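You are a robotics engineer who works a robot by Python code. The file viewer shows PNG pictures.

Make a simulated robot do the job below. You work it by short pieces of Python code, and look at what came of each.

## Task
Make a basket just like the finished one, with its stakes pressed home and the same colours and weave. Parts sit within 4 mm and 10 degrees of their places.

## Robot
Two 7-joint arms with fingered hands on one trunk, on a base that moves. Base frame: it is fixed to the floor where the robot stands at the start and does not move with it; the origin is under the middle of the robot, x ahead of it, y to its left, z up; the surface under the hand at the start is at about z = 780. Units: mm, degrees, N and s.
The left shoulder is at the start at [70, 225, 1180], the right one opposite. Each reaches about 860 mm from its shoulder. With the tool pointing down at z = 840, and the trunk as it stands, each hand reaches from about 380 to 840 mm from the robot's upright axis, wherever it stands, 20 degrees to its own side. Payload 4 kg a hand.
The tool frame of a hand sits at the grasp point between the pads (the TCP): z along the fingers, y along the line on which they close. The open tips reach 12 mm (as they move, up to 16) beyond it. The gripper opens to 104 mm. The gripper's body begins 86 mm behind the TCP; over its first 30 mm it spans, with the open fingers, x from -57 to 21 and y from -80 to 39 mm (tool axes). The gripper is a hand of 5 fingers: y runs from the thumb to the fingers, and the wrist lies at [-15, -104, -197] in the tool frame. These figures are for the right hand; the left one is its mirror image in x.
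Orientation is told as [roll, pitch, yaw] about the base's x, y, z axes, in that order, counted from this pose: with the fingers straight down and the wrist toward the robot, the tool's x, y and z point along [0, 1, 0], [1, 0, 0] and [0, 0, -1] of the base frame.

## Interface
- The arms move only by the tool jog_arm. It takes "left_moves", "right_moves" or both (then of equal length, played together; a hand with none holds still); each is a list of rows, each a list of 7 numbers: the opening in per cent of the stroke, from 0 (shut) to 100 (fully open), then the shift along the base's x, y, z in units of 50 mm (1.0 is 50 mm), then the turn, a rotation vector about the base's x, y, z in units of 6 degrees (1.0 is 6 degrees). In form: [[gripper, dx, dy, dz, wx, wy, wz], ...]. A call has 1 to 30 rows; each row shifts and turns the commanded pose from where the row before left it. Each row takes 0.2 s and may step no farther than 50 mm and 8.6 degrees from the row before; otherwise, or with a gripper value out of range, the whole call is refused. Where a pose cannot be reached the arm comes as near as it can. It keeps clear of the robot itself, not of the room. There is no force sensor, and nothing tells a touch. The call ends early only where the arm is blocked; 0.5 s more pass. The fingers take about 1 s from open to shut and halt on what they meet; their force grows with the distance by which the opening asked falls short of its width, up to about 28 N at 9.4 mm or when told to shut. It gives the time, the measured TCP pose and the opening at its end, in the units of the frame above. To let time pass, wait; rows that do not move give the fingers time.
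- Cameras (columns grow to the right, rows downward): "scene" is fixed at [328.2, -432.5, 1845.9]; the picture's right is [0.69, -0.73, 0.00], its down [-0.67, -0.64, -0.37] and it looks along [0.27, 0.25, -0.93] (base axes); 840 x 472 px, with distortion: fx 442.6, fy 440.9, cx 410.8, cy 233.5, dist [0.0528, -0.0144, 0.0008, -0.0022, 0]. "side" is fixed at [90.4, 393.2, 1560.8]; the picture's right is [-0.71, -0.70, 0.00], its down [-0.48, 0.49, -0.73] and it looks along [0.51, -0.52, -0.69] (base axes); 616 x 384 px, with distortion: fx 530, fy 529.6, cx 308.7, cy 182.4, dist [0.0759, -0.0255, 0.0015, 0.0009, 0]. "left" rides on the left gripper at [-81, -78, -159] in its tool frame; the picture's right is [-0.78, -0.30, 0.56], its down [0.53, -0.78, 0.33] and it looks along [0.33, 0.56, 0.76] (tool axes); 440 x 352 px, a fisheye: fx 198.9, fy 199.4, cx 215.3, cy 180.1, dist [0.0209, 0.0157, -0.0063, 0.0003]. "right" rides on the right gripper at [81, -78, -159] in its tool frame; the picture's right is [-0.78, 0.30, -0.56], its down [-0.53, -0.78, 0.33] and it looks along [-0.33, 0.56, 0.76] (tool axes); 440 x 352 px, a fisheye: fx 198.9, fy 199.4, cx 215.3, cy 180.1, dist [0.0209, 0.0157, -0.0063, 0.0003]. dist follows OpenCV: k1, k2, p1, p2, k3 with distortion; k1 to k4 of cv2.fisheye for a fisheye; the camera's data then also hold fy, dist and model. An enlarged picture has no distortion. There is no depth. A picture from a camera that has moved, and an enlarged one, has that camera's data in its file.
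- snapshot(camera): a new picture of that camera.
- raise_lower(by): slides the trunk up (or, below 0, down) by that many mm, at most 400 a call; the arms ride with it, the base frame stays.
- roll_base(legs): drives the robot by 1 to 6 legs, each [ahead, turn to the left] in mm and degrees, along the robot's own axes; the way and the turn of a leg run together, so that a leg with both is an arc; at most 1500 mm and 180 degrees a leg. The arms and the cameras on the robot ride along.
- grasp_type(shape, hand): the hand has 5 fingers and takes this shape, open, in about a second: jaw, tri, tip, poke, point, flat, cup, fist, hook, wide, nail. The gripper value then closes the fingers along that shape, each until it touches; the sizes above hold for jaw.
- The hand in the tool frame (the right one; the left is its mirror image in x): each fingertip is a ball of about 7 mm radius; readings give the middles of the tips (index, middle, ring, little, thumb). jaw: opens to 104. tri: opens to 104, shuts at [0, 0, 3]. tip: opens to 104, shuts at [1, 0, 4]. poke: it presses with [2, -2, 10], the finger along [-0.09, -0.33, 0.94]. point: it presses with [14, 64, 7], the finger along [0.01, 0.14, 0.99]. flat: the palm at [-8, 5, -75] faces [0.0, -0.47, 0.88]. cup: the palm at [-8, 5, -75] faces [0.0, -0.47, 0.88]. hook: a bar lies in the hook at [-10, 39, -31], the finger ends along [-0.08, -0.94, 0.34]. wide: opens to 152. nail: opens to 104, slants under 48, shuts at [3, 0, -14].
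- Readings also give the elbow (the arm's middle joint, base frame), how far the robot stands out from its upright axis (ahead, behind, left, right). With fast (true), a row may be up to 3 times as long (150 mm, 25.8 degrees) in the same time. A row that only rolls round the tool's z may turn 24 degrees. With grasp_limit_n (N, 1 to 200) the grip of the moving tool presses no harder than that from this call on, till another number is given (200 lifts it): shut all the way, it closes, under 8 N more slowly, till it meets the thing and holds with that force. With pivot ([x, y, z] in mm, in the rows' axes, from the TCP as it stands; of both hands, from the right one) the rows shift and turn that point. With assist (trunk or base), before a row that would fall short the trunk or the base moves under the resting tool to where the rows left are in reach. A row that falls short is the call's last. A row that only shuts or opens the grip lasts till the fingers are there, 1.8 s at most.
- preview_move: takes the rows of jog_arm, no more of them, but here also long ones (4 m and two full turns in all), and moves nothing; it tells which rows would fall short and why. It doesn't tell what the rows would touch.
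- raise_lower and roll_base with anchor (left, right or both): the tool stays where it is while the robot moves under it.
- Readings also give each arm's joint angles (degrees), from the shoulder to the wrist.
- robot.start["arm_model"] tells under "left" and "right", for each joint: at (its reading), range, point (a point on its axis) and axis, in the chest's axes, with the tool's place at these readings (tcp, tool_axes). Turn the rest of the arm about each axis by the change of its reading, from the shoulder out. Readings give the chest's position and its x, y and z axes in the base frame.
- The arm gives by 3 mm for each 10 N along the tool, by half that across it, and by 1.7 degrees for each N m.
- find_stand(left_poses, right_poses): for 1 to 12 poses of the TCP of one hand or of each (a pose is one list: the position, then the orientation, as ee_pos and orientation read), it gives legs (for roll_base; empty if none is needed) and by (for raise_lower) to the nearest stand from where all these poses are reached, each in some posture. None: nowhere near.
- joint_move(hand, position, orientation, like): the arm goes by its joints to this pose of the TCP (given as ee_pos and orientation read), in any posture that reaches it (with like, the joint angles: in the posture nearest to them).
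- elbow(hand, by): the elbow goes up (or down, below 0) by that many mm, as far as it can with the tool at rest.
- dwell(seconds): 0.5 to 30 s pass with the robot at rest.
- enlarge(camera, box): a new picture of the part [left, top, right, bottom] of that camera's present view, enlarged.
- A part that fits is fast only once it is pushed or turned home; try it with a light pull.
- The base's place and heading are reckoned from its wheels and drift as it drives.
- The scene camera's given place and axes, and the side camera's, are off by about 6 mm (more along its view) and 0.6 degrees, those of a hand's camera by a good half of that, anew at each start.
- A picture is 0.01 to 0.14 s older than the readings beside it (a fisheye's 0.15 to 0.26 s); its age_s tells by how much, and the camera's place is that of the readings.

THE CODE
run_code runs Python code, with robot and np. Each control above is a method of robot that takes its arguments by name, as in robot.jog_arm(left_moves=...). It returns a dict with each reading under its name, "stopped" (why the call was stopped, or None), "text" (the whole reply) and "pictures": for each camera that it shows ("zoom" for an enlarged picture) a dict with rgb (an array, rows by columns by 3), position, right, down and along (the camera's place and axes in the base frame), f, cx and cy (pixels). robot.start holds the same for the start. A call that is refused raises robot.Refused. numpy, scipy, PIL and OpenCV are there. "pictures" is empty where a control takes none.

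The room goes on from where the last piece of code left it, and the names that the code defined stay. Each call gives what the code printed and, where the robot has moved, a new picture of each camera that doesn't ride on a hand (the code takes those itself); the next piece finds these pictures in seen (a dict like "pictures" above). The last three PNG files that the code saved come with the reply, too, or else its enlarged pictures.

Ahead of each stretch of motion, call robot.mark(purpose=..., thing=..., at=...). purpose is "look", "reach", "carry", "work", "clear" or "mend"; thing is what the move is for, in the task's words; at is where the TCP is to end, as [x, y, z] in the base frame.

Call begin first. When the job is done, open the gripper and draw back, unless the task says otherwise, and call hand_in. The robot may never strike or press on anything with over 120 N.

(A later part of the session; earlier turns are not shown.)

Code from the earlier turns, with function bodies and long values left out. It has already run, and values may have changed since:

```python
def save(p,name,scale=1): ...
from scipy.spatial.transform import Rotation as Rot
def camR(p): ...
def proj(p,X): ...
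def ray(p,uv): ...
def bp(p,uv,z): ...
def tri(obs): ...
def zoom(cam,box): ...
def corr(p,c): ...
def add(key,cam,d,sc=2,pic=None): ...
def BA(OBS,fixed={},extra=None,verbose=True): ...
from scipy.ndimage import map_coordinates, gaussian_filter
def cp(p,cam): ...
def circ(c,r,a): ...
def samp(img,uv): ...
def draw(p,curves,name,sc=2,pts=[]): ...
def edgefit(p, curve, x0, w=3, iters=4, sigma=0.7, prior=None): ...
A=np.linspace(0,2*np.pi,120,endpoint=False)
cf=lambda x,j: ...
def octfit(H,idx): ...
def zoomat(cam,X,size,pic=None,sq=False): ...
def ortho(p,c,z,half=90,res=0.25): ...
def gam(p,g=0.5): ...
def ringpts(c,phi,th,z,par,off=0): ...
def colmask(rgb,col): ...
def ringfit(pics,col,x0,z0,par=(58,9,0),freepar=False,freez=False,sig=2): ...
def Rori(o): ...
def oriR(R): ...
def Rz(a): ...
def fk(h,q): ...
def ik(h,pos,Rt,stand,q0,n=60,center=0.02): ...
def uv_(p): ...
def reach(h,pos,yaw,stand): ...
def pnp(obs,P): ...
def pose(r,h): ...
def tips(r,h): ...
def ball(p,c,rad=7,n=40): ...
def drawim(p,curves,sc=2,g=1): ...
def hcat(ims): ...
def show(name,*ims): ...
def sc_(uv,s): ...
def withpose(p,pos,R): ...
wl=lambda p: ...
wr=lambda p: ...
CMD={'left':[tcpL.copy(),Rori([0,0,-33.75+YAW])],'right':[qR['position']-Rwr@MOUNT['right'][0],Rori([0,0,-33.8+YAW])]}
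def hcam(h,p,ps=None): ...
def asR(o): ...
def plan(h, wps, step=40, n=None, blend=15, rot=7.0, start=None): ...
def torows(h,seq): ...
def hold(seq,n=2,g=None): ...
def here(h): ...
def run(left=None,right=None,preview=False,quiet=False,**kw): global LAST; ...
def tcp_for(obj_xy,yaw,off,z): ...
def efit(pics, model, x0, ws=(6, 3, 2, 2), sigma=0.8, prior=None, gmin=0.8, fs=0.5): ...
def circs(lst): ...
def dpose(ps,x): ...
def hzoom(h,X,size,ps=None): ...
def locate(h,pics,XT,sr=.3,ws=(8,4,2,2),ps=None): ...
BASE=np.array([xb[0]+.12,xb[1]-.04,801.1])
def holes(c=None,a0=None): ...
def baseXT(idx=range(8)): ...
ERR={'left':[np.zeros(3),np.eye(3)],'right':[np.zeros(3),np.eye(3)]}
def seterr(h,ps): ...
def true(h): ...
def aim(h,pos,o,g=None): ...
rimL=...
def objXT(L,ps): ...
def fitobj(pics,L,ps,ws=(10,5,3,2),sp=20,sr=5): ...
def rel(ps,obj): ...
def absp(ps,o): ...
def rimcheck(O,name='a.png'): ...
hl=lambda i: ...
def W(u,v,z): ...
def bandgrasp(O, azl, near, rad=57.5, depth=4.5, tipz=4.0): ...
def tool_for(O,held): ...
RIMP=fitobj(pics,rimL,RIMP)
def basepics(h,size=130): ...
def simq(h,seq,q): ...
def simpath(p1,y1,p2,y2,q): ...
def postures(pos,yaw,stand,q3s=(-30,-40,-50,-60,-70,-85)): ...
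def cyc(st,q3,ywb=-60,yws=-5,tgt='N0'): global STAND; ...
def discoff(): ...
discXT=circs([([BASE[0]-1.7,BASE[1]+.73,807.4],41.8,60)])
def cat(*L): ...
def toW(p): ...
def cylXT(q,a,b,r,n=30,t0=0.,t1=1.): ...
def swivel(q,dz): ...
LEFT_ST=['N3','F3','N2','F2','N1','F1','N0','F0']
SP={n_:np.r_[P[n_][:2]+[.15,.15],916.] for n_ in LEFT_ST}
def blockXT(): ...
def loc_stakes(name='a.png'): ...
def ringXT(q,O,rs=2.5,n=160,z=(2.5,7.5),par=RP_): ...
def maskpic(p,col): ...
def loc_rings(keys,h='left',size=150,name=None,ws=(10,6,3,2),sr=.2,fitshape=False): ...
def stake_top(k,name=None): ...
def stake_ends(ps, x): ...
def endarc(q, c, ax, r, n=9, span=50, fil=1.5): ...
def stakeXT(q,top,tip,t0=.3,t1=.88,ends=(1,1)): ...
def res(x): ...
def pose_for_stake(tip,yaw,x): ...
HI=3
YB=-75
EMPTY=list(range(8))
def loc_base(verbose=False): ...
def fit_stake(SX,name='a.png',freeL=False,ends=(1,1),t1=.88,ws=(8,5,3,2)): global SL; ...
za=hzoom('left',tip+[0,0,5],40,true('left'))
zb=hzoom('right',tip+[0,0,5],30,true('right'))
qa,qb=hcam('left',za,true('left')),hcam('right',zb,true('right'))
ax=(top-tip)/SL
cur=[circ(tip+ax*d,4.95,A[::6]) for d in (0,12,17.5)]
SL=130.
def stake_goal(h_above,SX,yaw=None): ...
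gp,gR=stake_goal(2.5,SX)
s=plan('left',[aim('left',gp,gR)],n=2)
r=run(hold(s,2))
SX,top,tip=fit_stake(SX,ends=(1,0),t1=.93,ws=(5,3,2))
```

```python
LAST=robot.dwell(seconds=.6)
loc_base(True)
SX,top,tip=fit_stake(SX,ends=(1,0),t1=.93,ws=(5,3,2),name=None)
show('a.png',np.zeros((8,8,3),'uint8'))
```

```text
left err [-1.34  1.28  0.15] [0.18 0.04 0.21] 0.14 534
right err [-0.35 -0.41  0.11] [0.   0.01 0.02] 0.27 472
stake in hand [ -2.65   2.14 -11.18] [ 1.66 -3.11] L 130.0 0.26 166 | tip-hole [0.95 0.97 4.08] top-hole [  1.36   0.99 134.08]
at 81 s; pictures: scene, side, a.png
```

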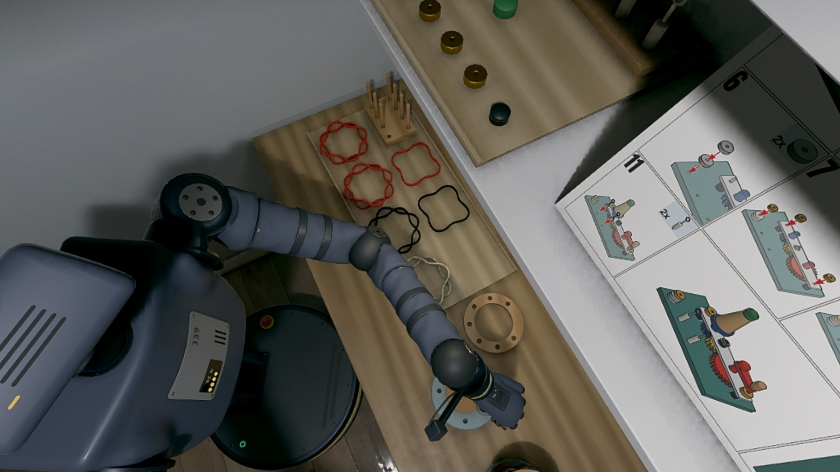

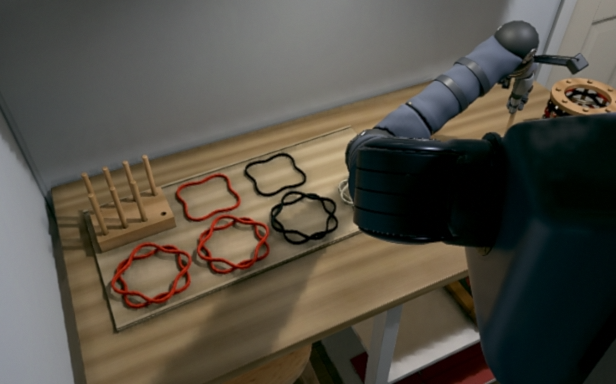

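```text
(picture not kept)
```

```python
p0,R0_=CMD['left']; d=np.array([-1.1,-.9,0])
robot.mark(purpose='carry',thing='stake',at=list(p0+d+[0,0,-12]))
s=[(p0+d+[0,0,dz],R0_,0.) for dz in (-1.5,-4,-8,-12,-12,-12)]
r=run(s); print(r['left_fingertips'])
EMPTY.remove(HI)
loc_base(True)
SX,top,tip=fit_stake(SX,ends=(1,0),t1=.88,ws=(5,3,2))
```

```text
left rows 6 t 82.5 cmd [ 435.19 -562.75  911.62] read-cmd [ 0.38  0.91 -1.34] ori [-1.7, -3.0, -75.8] w 0.0 elbow [487.3, -170.6, 985.5] q [52.0, 5.7, -49.4, 85.5, 26.4, -78.8, 29.0]
[[-11.1, 6.7, 3.9], [9.4, 0.8, 1.6], [25.6, -5.5, -64.8], [36.9, -5.3, -70.0], [-0.2, -9.3, 3.4]]
left err [-0.6  -0.09 -0.99] [0.24 0.09 0.16] 0.14 514
right err [-0.54 -0.44  0.55] [-0.04  0.02  0.01] 0.23 438
stake in hand [ -2.43   2.44 -10.65] [ 1.62 -3.43] L 130.0 0.17 160 | tip-hole [ 0.53 -0.8  -9.57] top-hole [  1.31  -1.59 120.43]
at 83 s; pictures: scene, side, a.png
```

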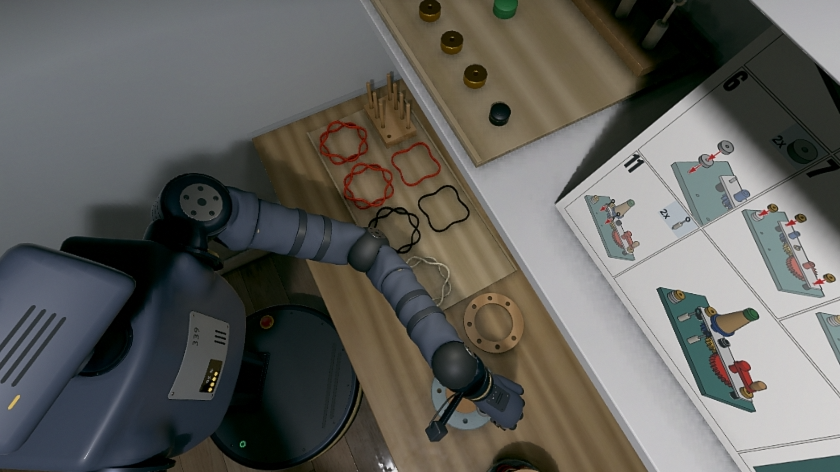

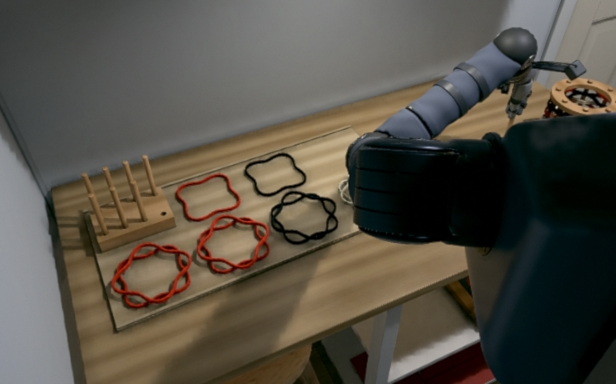

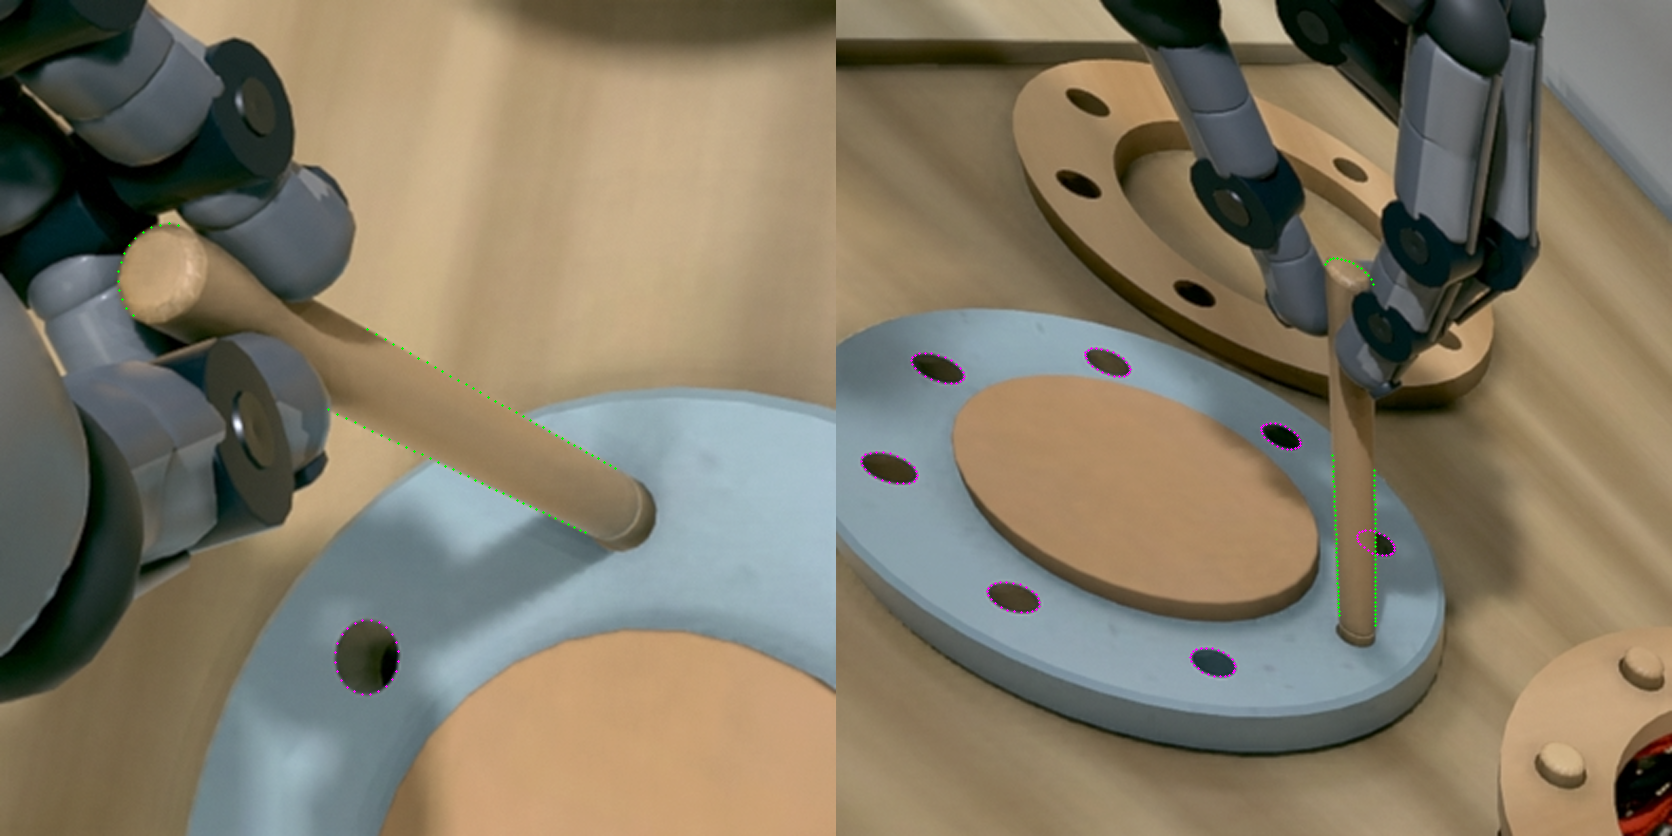

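```python
p0,R0_=CMD['left']; d=np.array([-.7,.9,0])
robot.mark(purpose='work',thing='stake',at=list(p0+d+[0,0,-9]))
s=[(p0+d+[0,0,dz],R0_,0.) for dz in (-3,-6,-9,-9,-9)]
r=run(s); print(r['left_fingertips'])
loc_base(True)
SX2,top,tip=fit_stake(SX+[0,0,0,0,-2],ends=(1,0),t1=.85,ws=(12,8,5,3,2))
```

```text
left rows 5 t 83.6 cmd [ 434.49 -561.85  902.62] read-cmd [ 0.58 -0.39  1.56] ori [-1.9, -3.2, -75.8] w 0.0 elbow [486.5, -166.8, 985.1] q [51.3, 5.9, -49.6, 85.5, 26.0, -78.0, 29.0]
[[-10.0, 6.4, 4.2], [9.4, 0.8, 1.6], [25.6, -5.5, -64.8], [36.9, -5.3, -70.0], [-1.1, -9.2, 3.1]]
left err [-0.83  0.02  2.88] [0.06 0.04 0.16] 0.14 516
right err [-0.57  0.39  0.5 ] [-0.06 -0.03  0.01] 0.22 428
stake in hand [ -2.5    2.13 -11.58] [ 1.96 -3.17] L 130.0 0.23 164 | tip-hole [  0.34  -0.21 -13.77] top-hole [  0.13  -0.24 116.23]
at 84 s; pictures: scene, side, a.png
```

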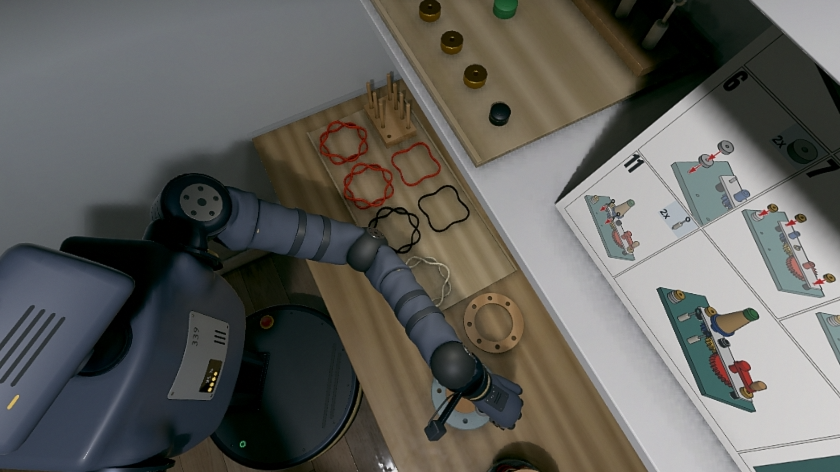

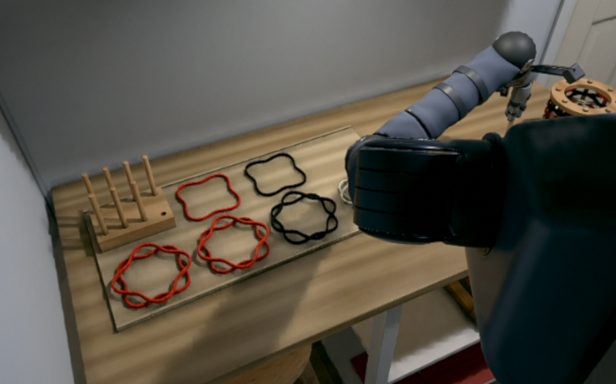

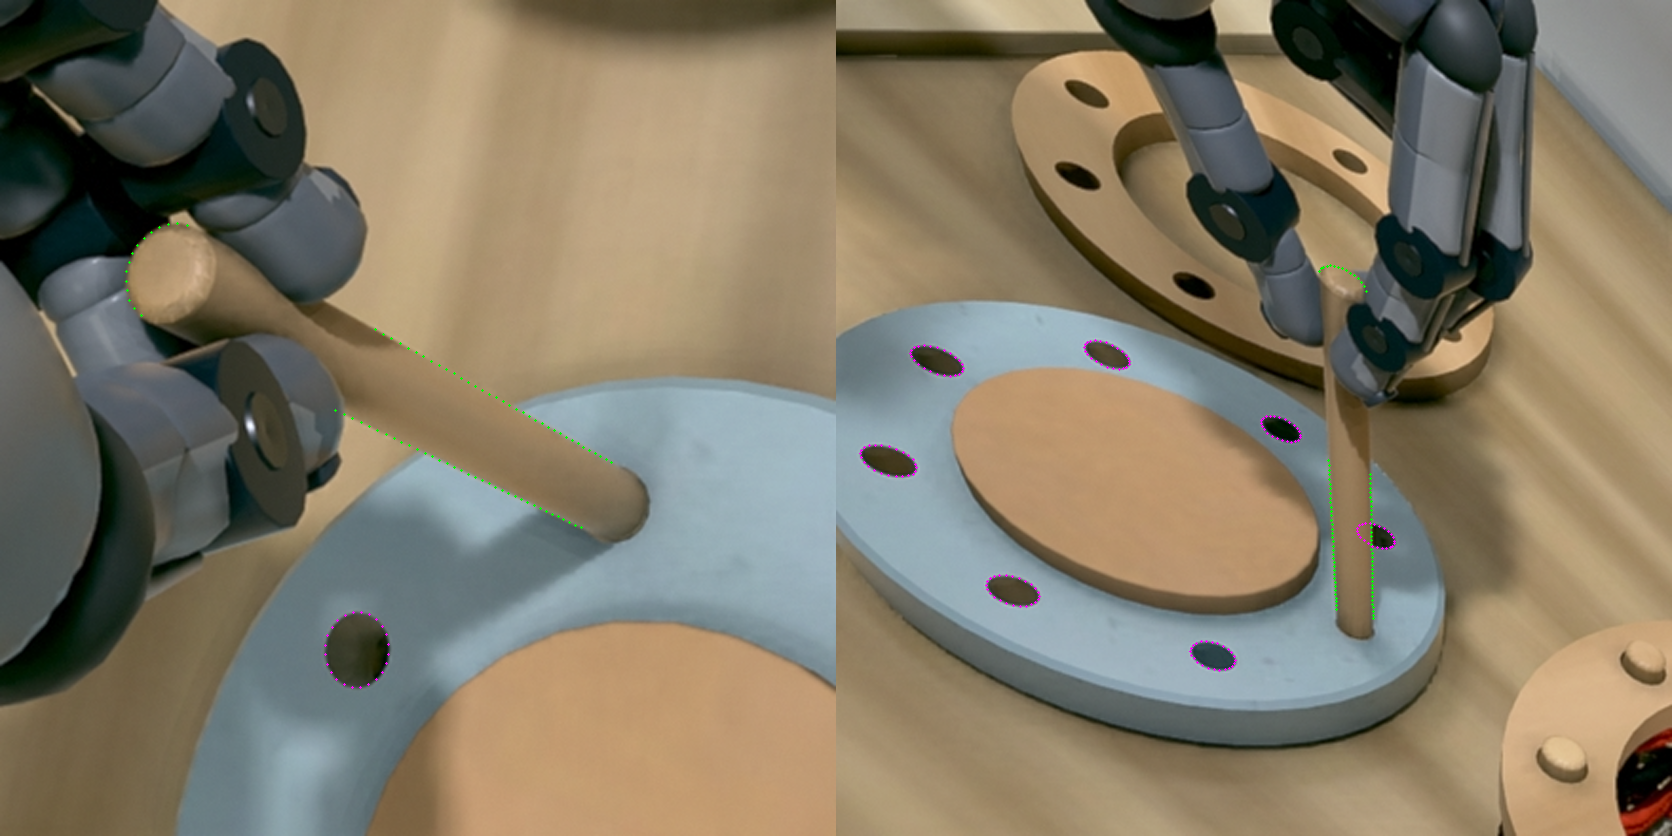

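```python
SX=SX2
p0,R0_=CMD['left']; zpress=p0[2]
before=hzoom('right',holes()[HI]+[0,0,5],40,true('right')); tR=true('right')
robot.mark(purpose='work',thing='stake',at=list(p0+[0,0,5.7]))
s=[(p0+[0,0,dz],R0_,0.) for dz in (3.2,5.7,5.7,5.7)]
r=run(s); print(r['left_fingertips'])
after=hzoom('right',holes()[HI]+[0,0,5],40,tR)
show('b.png',drawim(before,[],1.8,.9),drawim(after,[],1.8,.9))
loc_base(True)
SX2,top,tip=fit_stake(SX,ends=(1,0),t1=.85,ws=(12,8,5,3,2))
```

```text
left rows 4 t 84.5 cmd [ 434.49 -561.85  908.32] read-cmd [ 2.57  0.24 -1.24] ori [-1.8, -2.9, -75.6] w 0.0 elbow [487.7, -168.3, 984.3] q [51.6, 5.9, -49.4, 85.6, 26.2, -78.5, 28.9]
[[-11.0, 5.8, 4.0], [8.6, 0.4, 2.5], [25.6, -5.5, -64.8], [36.9, -5.3, -70.0], [-1.1, -9.2, 3.1]]
left err [-0.21  0.39 -1.9 ] [0.33 0.05 0.04] 0.16 512
right err [-1.55  0.55 -1.97] [ 0.13 -0.07 -0.19] 0.25 433
stake in hand [ -2.7    2.24 -10.25] [ 1.76 -2.92] L 130.0 0.17 170 | tip-hole [  0.53  -0.03 -14.19] top-hole [  0.63   0.   115.81]
at 85 s; pictures: scene, side, b.png, a.png
```

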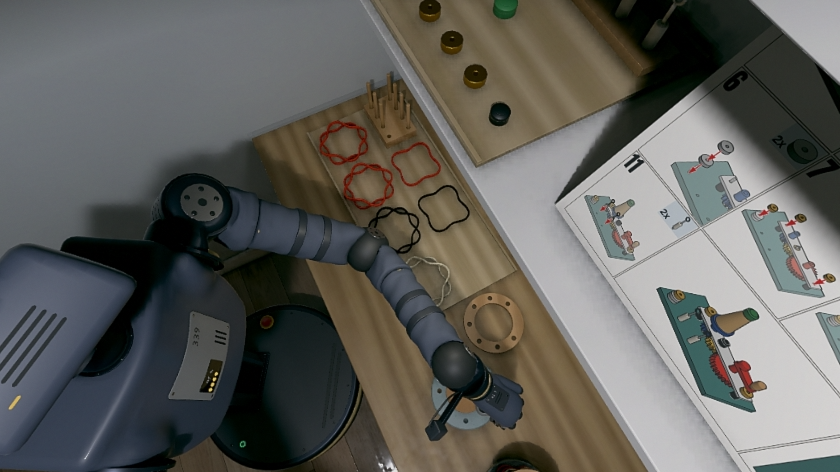

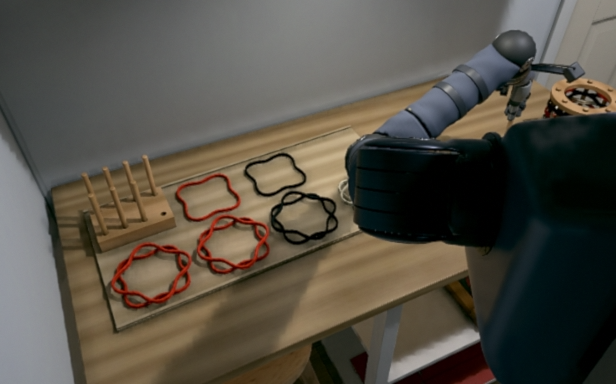

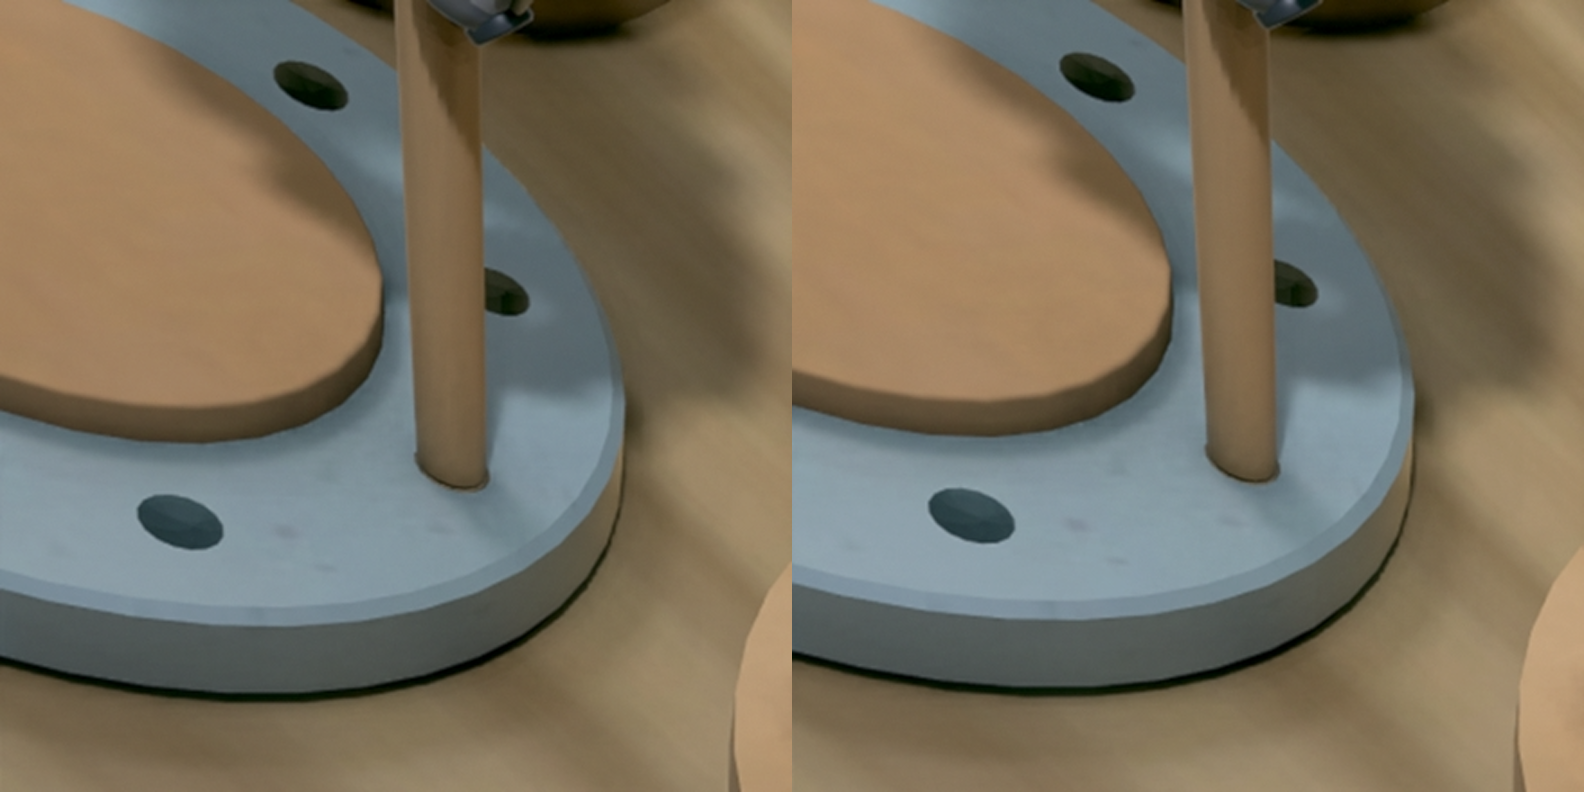

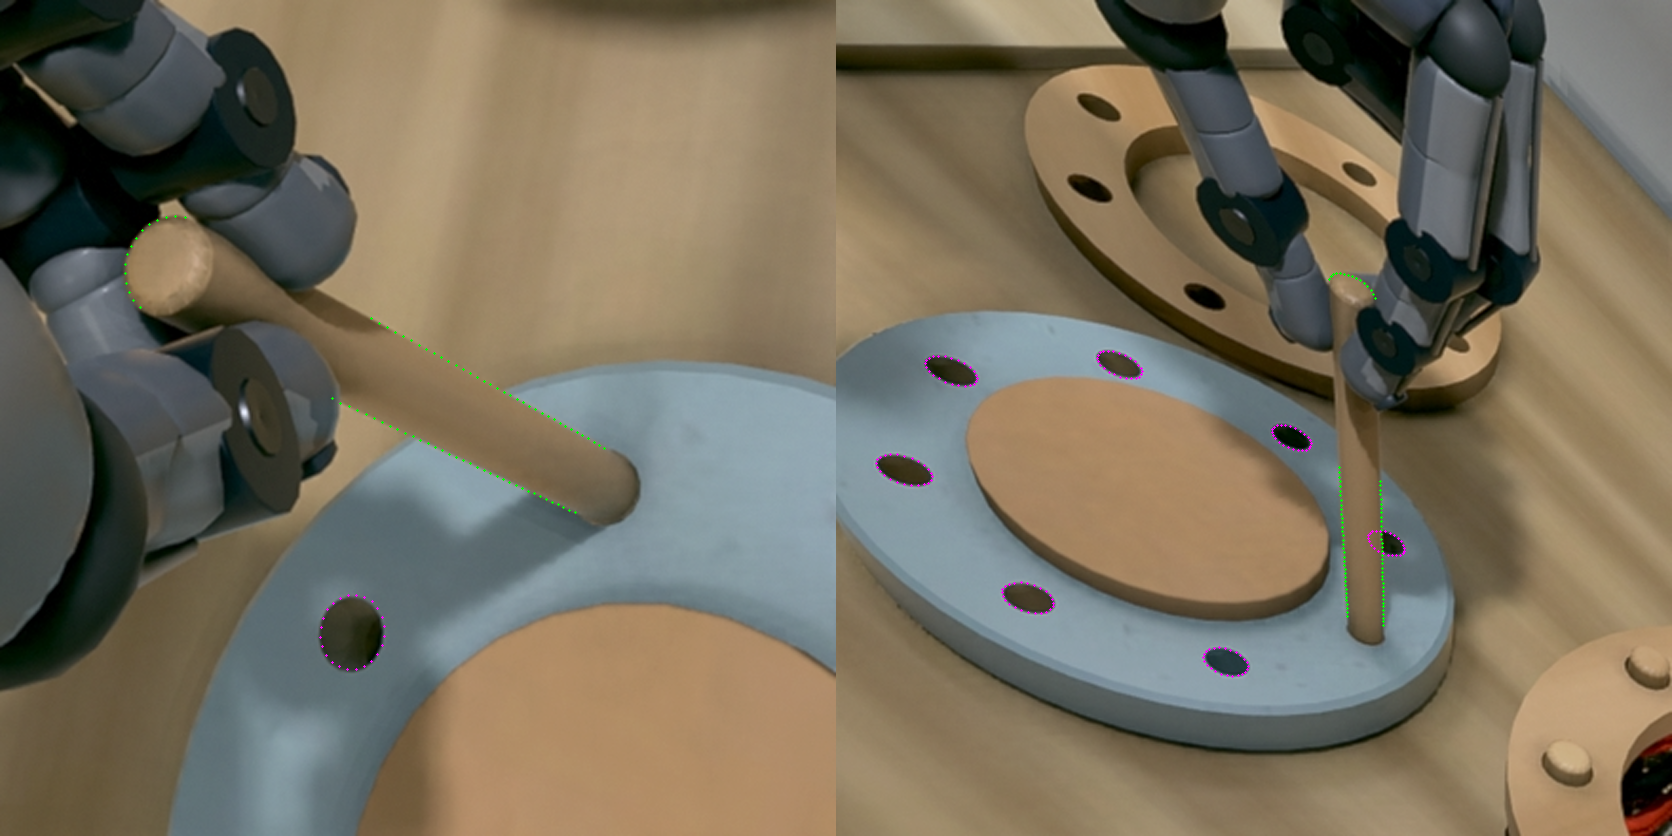

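```python
PLACED=[3]; LEFT_ST.remove('N3')
EH=[np.array([0,-.9,0.]),np.eye(3)]; EB=[np.array([-.8,.4,-.3]),Rot.from_rotvec([.2,.05,.15],degrees=True).as_matrix()]
VIA=W(0,690,950)
def release_stake():
    p0,R0_=CMD['left']
    robot.mark(purpose='clear',thing='stake',at=list(p0+[0,0,34]))
    run([(p0+[0,0,-1.5],R0_,28.),(p0+[0,0,12],R0_,28.),(p0+[0,0,34],R0_,28.)],quiet=True)
def fetch_stake(k):
    ERR['left']=[EH[0].copy(),EH[1].copy()]
    gp=tcp_for(SP[k]+[.3,-.3,0],-5,[-1.5,2.0],905.3)
    robot.mark(purpose='reach',thing='stake',at=list(gp))
    s=plan('left',[(VIA,-40,None),aim('left',gp+[0,0,36],-5,28)],step=44,blend=18)
    s+=plan('left',[aim('left',gp,-5,28)],n=4,start=s[-1]); s=hold(s,1)
    o=simq('left',s,LAST['left_joint angles']); um=max(uv_(x[1])[0] for x in o); assert um<440,um
    s=s+[(s[-1][0],s[-1][1],0.)]*2
    r=run(s,grasp_limit_n=7); assert not r['stopped']; print('elbow uv',uv_(toW(r['left_elbow'])),[r['left_fingertips'][i] for i in (0,1,4)])
def bring_stake(i,SX0):
    global HI,SX
    HI=i; SX=SX0.copy(); p0,R0_=CMD['left']; ERR['left']=[EB[0].copy(),EB[1].copy()]
    gp,gR=pose_for_stake(holes()[i]+[0,0,9],YB,SX); g=aim('left',gp,gR)
    robot.mark(purpose='carry',thing='stake',at=list(gp))
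    s=plan('left',[(p0+[0,0,42],None,None)],n=3)
    def clear_of(seq): return min([np.linalg.norm((x[0]-holes()[j])[:2]) for j in PLACED for x in seq])
    for mid in (gp+(VIA-gp)*.12,np.r_[BASE[:2],gp[2]+10]):
        wps=[(VIA,-40,None),(mid,g[1],None),g]
        if clear_of(plan('left',wps,n=400,blend=10,start=s[-1]))>30: break
    print('clearance',clear_of(plan('left',wps,n=400,blend=10,start=s[-1])))
    s+=plan('left',wps,step=42,blend=10,start=s[-1])
    r=run(hold(s,4)); assert not r['stopped']; print([r['left_fingertips'][i] for i in (0,1,4)])
def init_stake():
    # coarse search of the lean, then the edge fit
    global SX
    TL=true('left'); top,tip=stake_ends(TL,SX)
    zs=[('left',hzoom('left',top*.6+tip*.4,80,TL)),('right',hzoom('right',top*.45+tip*.55,74,true('right')))]
    pp=[hcam(h,z,true(h)) for h,z in zs]; ms=[]
    for q in pp:
        f=np.asarray(q['rgb'],float); ms.append(gaussian_filter(np.clip((f[...,0]-f[...,2])/(f.sum(2)+20)*10,-1,1),1.5))
    best=None
    for a in np.radians(np.arange(-5,5.1,.5)):
        for b in np.radians(np.arange(-5,5.1,.5)):
            x=SX+[0,0,a,b,0]; top,tip=stake_ends(TL,x); sc=0
            for q,m in zip(pp,ms):
                for r_,w in ((3,1),(7.5,-1)):
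                    u=proj(q,cylXT(q,top,tip,r_,12,.7,.97)[0]); sc+=w*map_coordinates(m,[u[:,1],u[:,0]],order=1,mode='nearest').mean()
            if best is None or sc>best[0]: best=(sc,x)
    SX=best[1]; print('coarse',np.degrees(SX[2:4]),round(best[0],2))
release_stake()
fetch_stake('F3')
bring_stake(4,np.array([-2.3,2.1,0,0,-10.8]))
loc_base(True); init_stake()
SX,top,tip=fit_stake(SX,ends=(1,0),t1=.93,ws=(10,6,3,2))
```

```text
left rows 27 t 92.9 cmd [848.35  62.93 905.3 ] read-cmd [-1.2  -0.1  -0.52] ori [-0.1, 0.4, -6.2] w 0.9 elbow [497.5, 236.8, 1003.9] q [-18.0, 55.0, 41.1, 97.7, 40.4, -77.9, 27.6]
elbow uv [383.38 393.64] [[-9.3, 9.9, 4.0], [9.1, 2.4, 3.8], [0.8, -6.0, 2.2]]
code60:4: RuntimeWarning: invalid value encountered in divide
  c=np.cross(d,[0,0,-1]); R=Rot.from_rotvec(c/np.linalg.norm(c)*np.arcsin(np.linalg.norm(c))).as_matrix()@R
numpy/linalg/_linalg.py:2431: RuntimeWarning: invalid value encountered in det
  r = _umath_linalg.det(a, signature=signature)
Traceback (most recent call last):
  File "code68", line 50, in <module>
    bring_stake(4,np.array([-2.3,2.1,0,0,-10.8]))
    ~~~~~~~~~~~^^^^^^^^^^^^^^^^^^^^^^^^^^^^^^^^^^
  File "code68", line 27, in bring_stake
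    if clear_of(plan('left',wps,n=400,blend=10,start=s[-1]))>30: break
                ~~~~^^^^^^^^^^^^^^^^^^^^^^^^^^^^^^^^^^^^^^^
  File "code20", line 25, in plan
    ps.append(np.array(p,float)); rv.append(rv[-1] if o is None else np.degrees(Rot.from_matrix(asR(o)@R0_.T).as_rotvec())); gs.append(gs[-1] if g is None else g)
                                                                                ~~~~~~~~~~~~~~~^^^^^^^^^^^^^^
numpy.linalg.LinAlgError: SVD did not converge
at 93 s; pictures: scene, side
```

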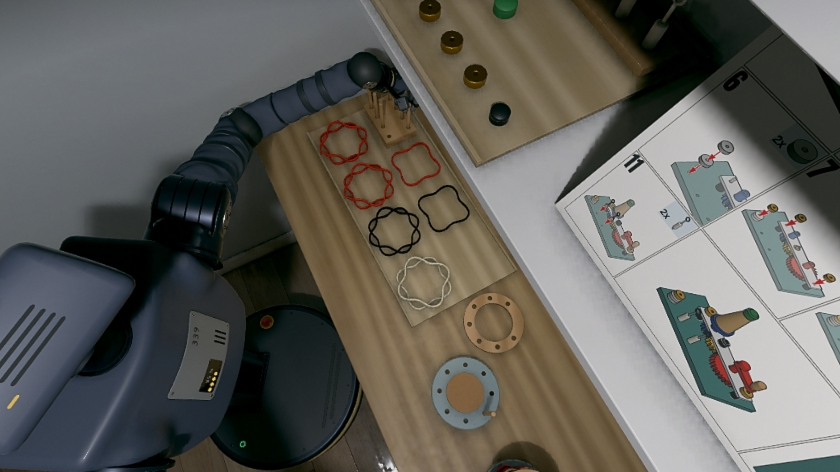

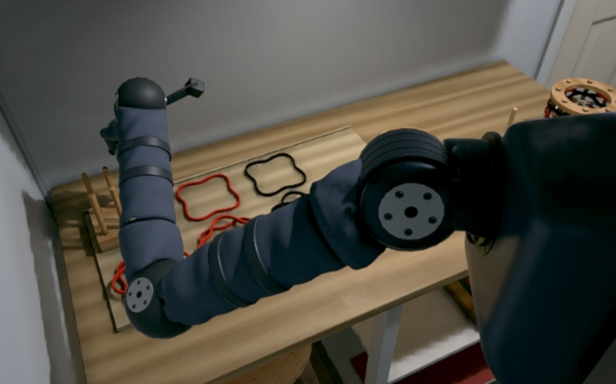

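```python
def pose_for_stake(tip,yaw,x):
    R=asR(yaw); top,tp=stake_ends((np.zeros(3),R),x); d=(tp-top)/SL
    R=Rot.from_rotvec(np.cross(d,[0,0,-1])).as_matrix()@R
    return np.array(tip)-stake_ends((np.zeros(3),R),x)[1],R
def check_placed(name='b.png'):
    z3=zoomat('scene',BASE+[0,0,50],140); q3=cp(z3,'s'); z4=hzoom('right',BASE+[0,0,55],90,true('right')); q4=hcam('right',z4,true('right'))
    cur=lambda q:[cat(*[stakeXT(q,holes()[j]+[0,0,116],holes()[j]-[0,0,14],.03,.85,(1,0)) for j in PLACED])[0][::2],discXT[0]]
    show(name,drawim(q3,cur(q3),1.2,.9),drawim(q4,cur(q4),1.5,.9))
check_placed()
z1=hzoom('left',SP['F3']-[0,0,25],80,true('left')); save(z1,'c.png',1.5)
bring_stake(4,np.array([-2.3,2.1,0,0,-10.8]))
loc_base(True); init_stake()
SX,top,tip=fit_stake(SX,ends=(1,0),t1=.93,ws=(10,6,3,2))
```

```text
clearance 43.10727548915496
left rows 28 t 98.6 cmd [ 394.48 -542.02  929.6 ] read-cmd [-0.42  0.47 -0.22] ori [-0.2, -0.2, -75.9] w 0.4 elbow [482.8, -178.7, 989.2] q [53.1, 3.9, -51.9, 91.5, 25.9, -88.0, 33.7]
[[-9.2, 10.0, 4.9], [9.1, 3.1, 4.9], [-0.5, -6.8, 3.5]]
left err [-0.68  0.92 -0.39] [-0.06  0.11  0.04] 0.19 498
right err [-2.45  1.64 -2.45] [ 0.14 -0.14 -0.32] 0.32 377
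coarse [ 0.5 -2. ] 1.92
stake in hand [ -1.66   4.49 -12.44] [ 0.87 -3.15] L 130.0 0.3 161 | tip-hole [ 1.3   4.35 10.76] top-hole [  1.36  -2.44 140.58]
at 99 s; pictures: scene, side, b.png, c.png, a.png
```

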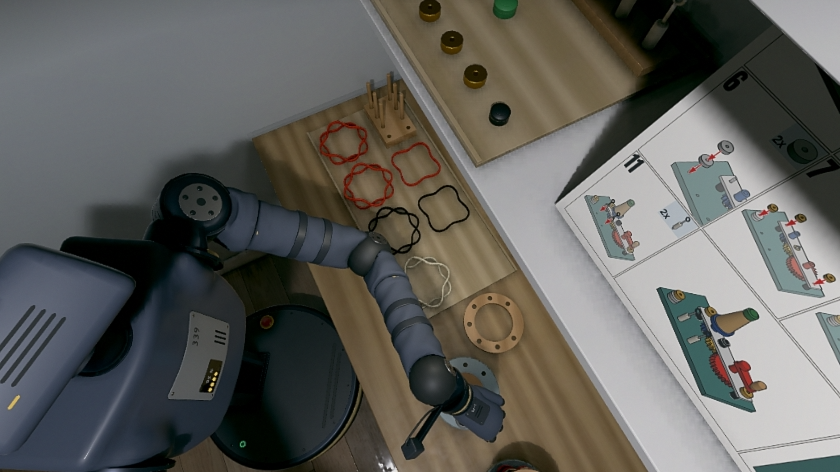

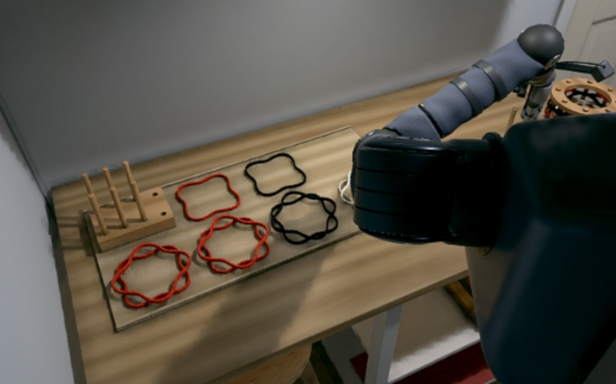

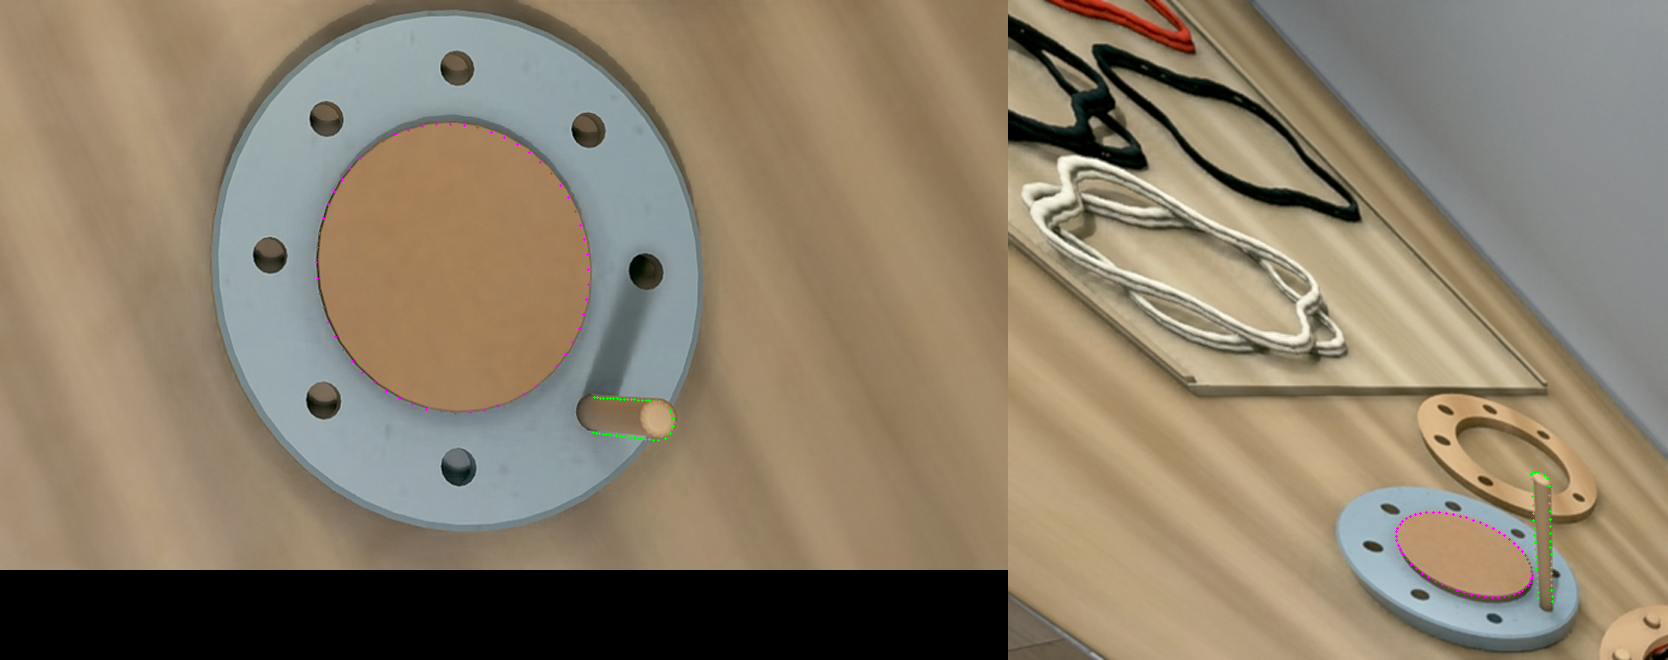

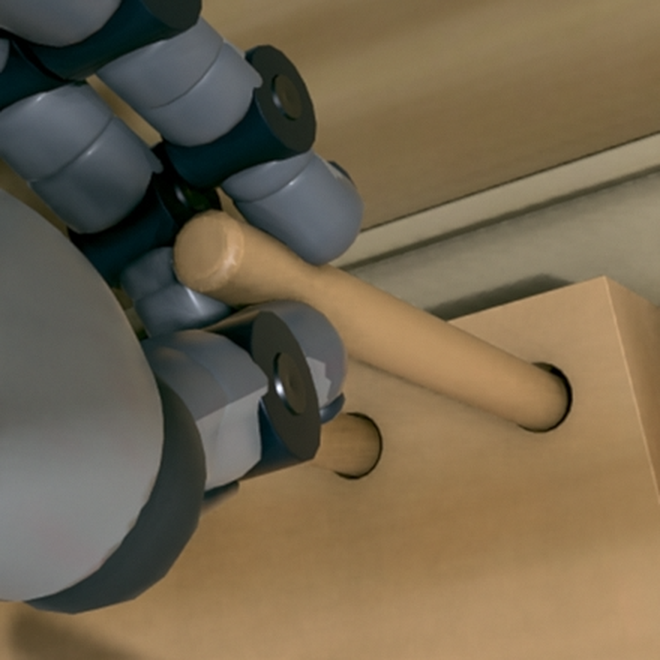

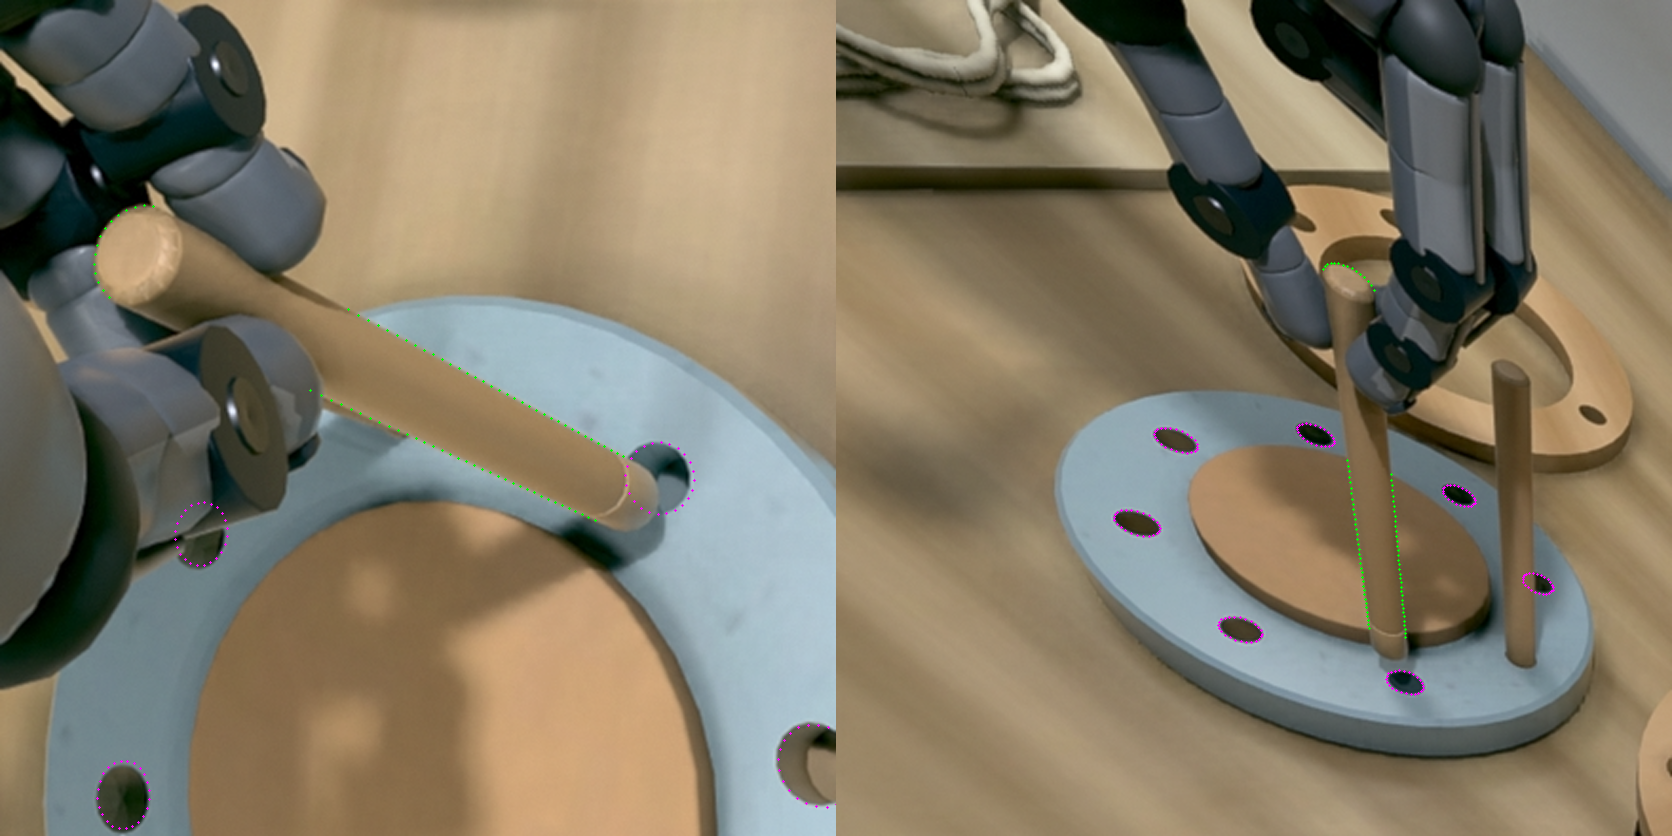

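```python
def loc_base(verbose=False):
    for h,sz in (('left',140),('right',80)):
        ps=true(h); zs=[hzoom(h,BASE+[0,0,25],sz,ps),hzoom(h,RIMP[0],120 if h=='left' else 74,ps)]
        rx=objXT(rimL,RIMP); rx=(rx[0][::3],rx[1][::3]); H=holes()
        def model(x,j):
            q=hcam(h,zs[j],dpose(ps,x))
            if j: return (q,*rx)
            return (q,*cat(*([circs([(H[i],5.27,30) for i in EMPTY])] if EMPTY else []),*[cylXT(q,H[i]+[0,0,4],H[i]+[0,0,60],4.95,12) for i in PLACED],*[endarc(q,H[i]+[0,0,116],np.array([0,0,1.]),4.95,9,70) for i in PLACED],discXT))
        x,e,n=efit(zs,model,np.zeros(6),(8,5,3,1.5),prior=lambda x:np.r_[x[:3]/20,x[3:]/.3*.5])
        seterr(h,dpose(ps,x))
        if verbose or e>.35: print(h,'err',ERR[h][0],Rot.from_matrix(ERR[h][1]).as_rotvec(degrees=True),e,n)
loc_base(True); SX,top,tip=fit_stake(SX,ends=(1,0),t1=.93,ws=(4,3,2),name=None)
def align(hgt=3.):
    global SX,top,tip
    gp,gR=stake_goal(hgt,SX); robot.mark(purpose='carry',thing='stake',at=list(gp))
    run(hold(plan('left',[aim('left',gp,gR)],n=2),3),quiet=True)
    loc_base(True); SX,top,tip=fit_stake(SX,ends=(1,0),t1=.93,ws=(5,3,2))
align()
```

```text
left err [-0.91 -0.34 -0.81] [ 0.49  0.18 -0.07] 0.35 381
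right err [-2.81  1.72 -2.59] [ 0.11 -0.18 -0.35] 0.4 355
stake in hand [ -2.07   3.91 -13.39] [ 1.1  -2.85] L 130.0 0.26 156 | tip-hole [ 0.98  4.18 11.28] top-hole [  0.51  -3.37 141.06]
left err [-0.96  0.14 -0.7 ] [ 0.55  0.05 -0.06] 0.35 374
right err [-2.97  1.23 -2.96] [ 0.19 -0.19 -0.32] 0.39 357
stake in hand [ -1.99   3.97 -13.29] [ 1.04 -2.9 ] L 130.0 0.23 155 | tip-hole [0.16 0.64 3.01] top-hole [  0.02   0.43 133.01]
at 100 s; pictures: scene, side, a.png
```

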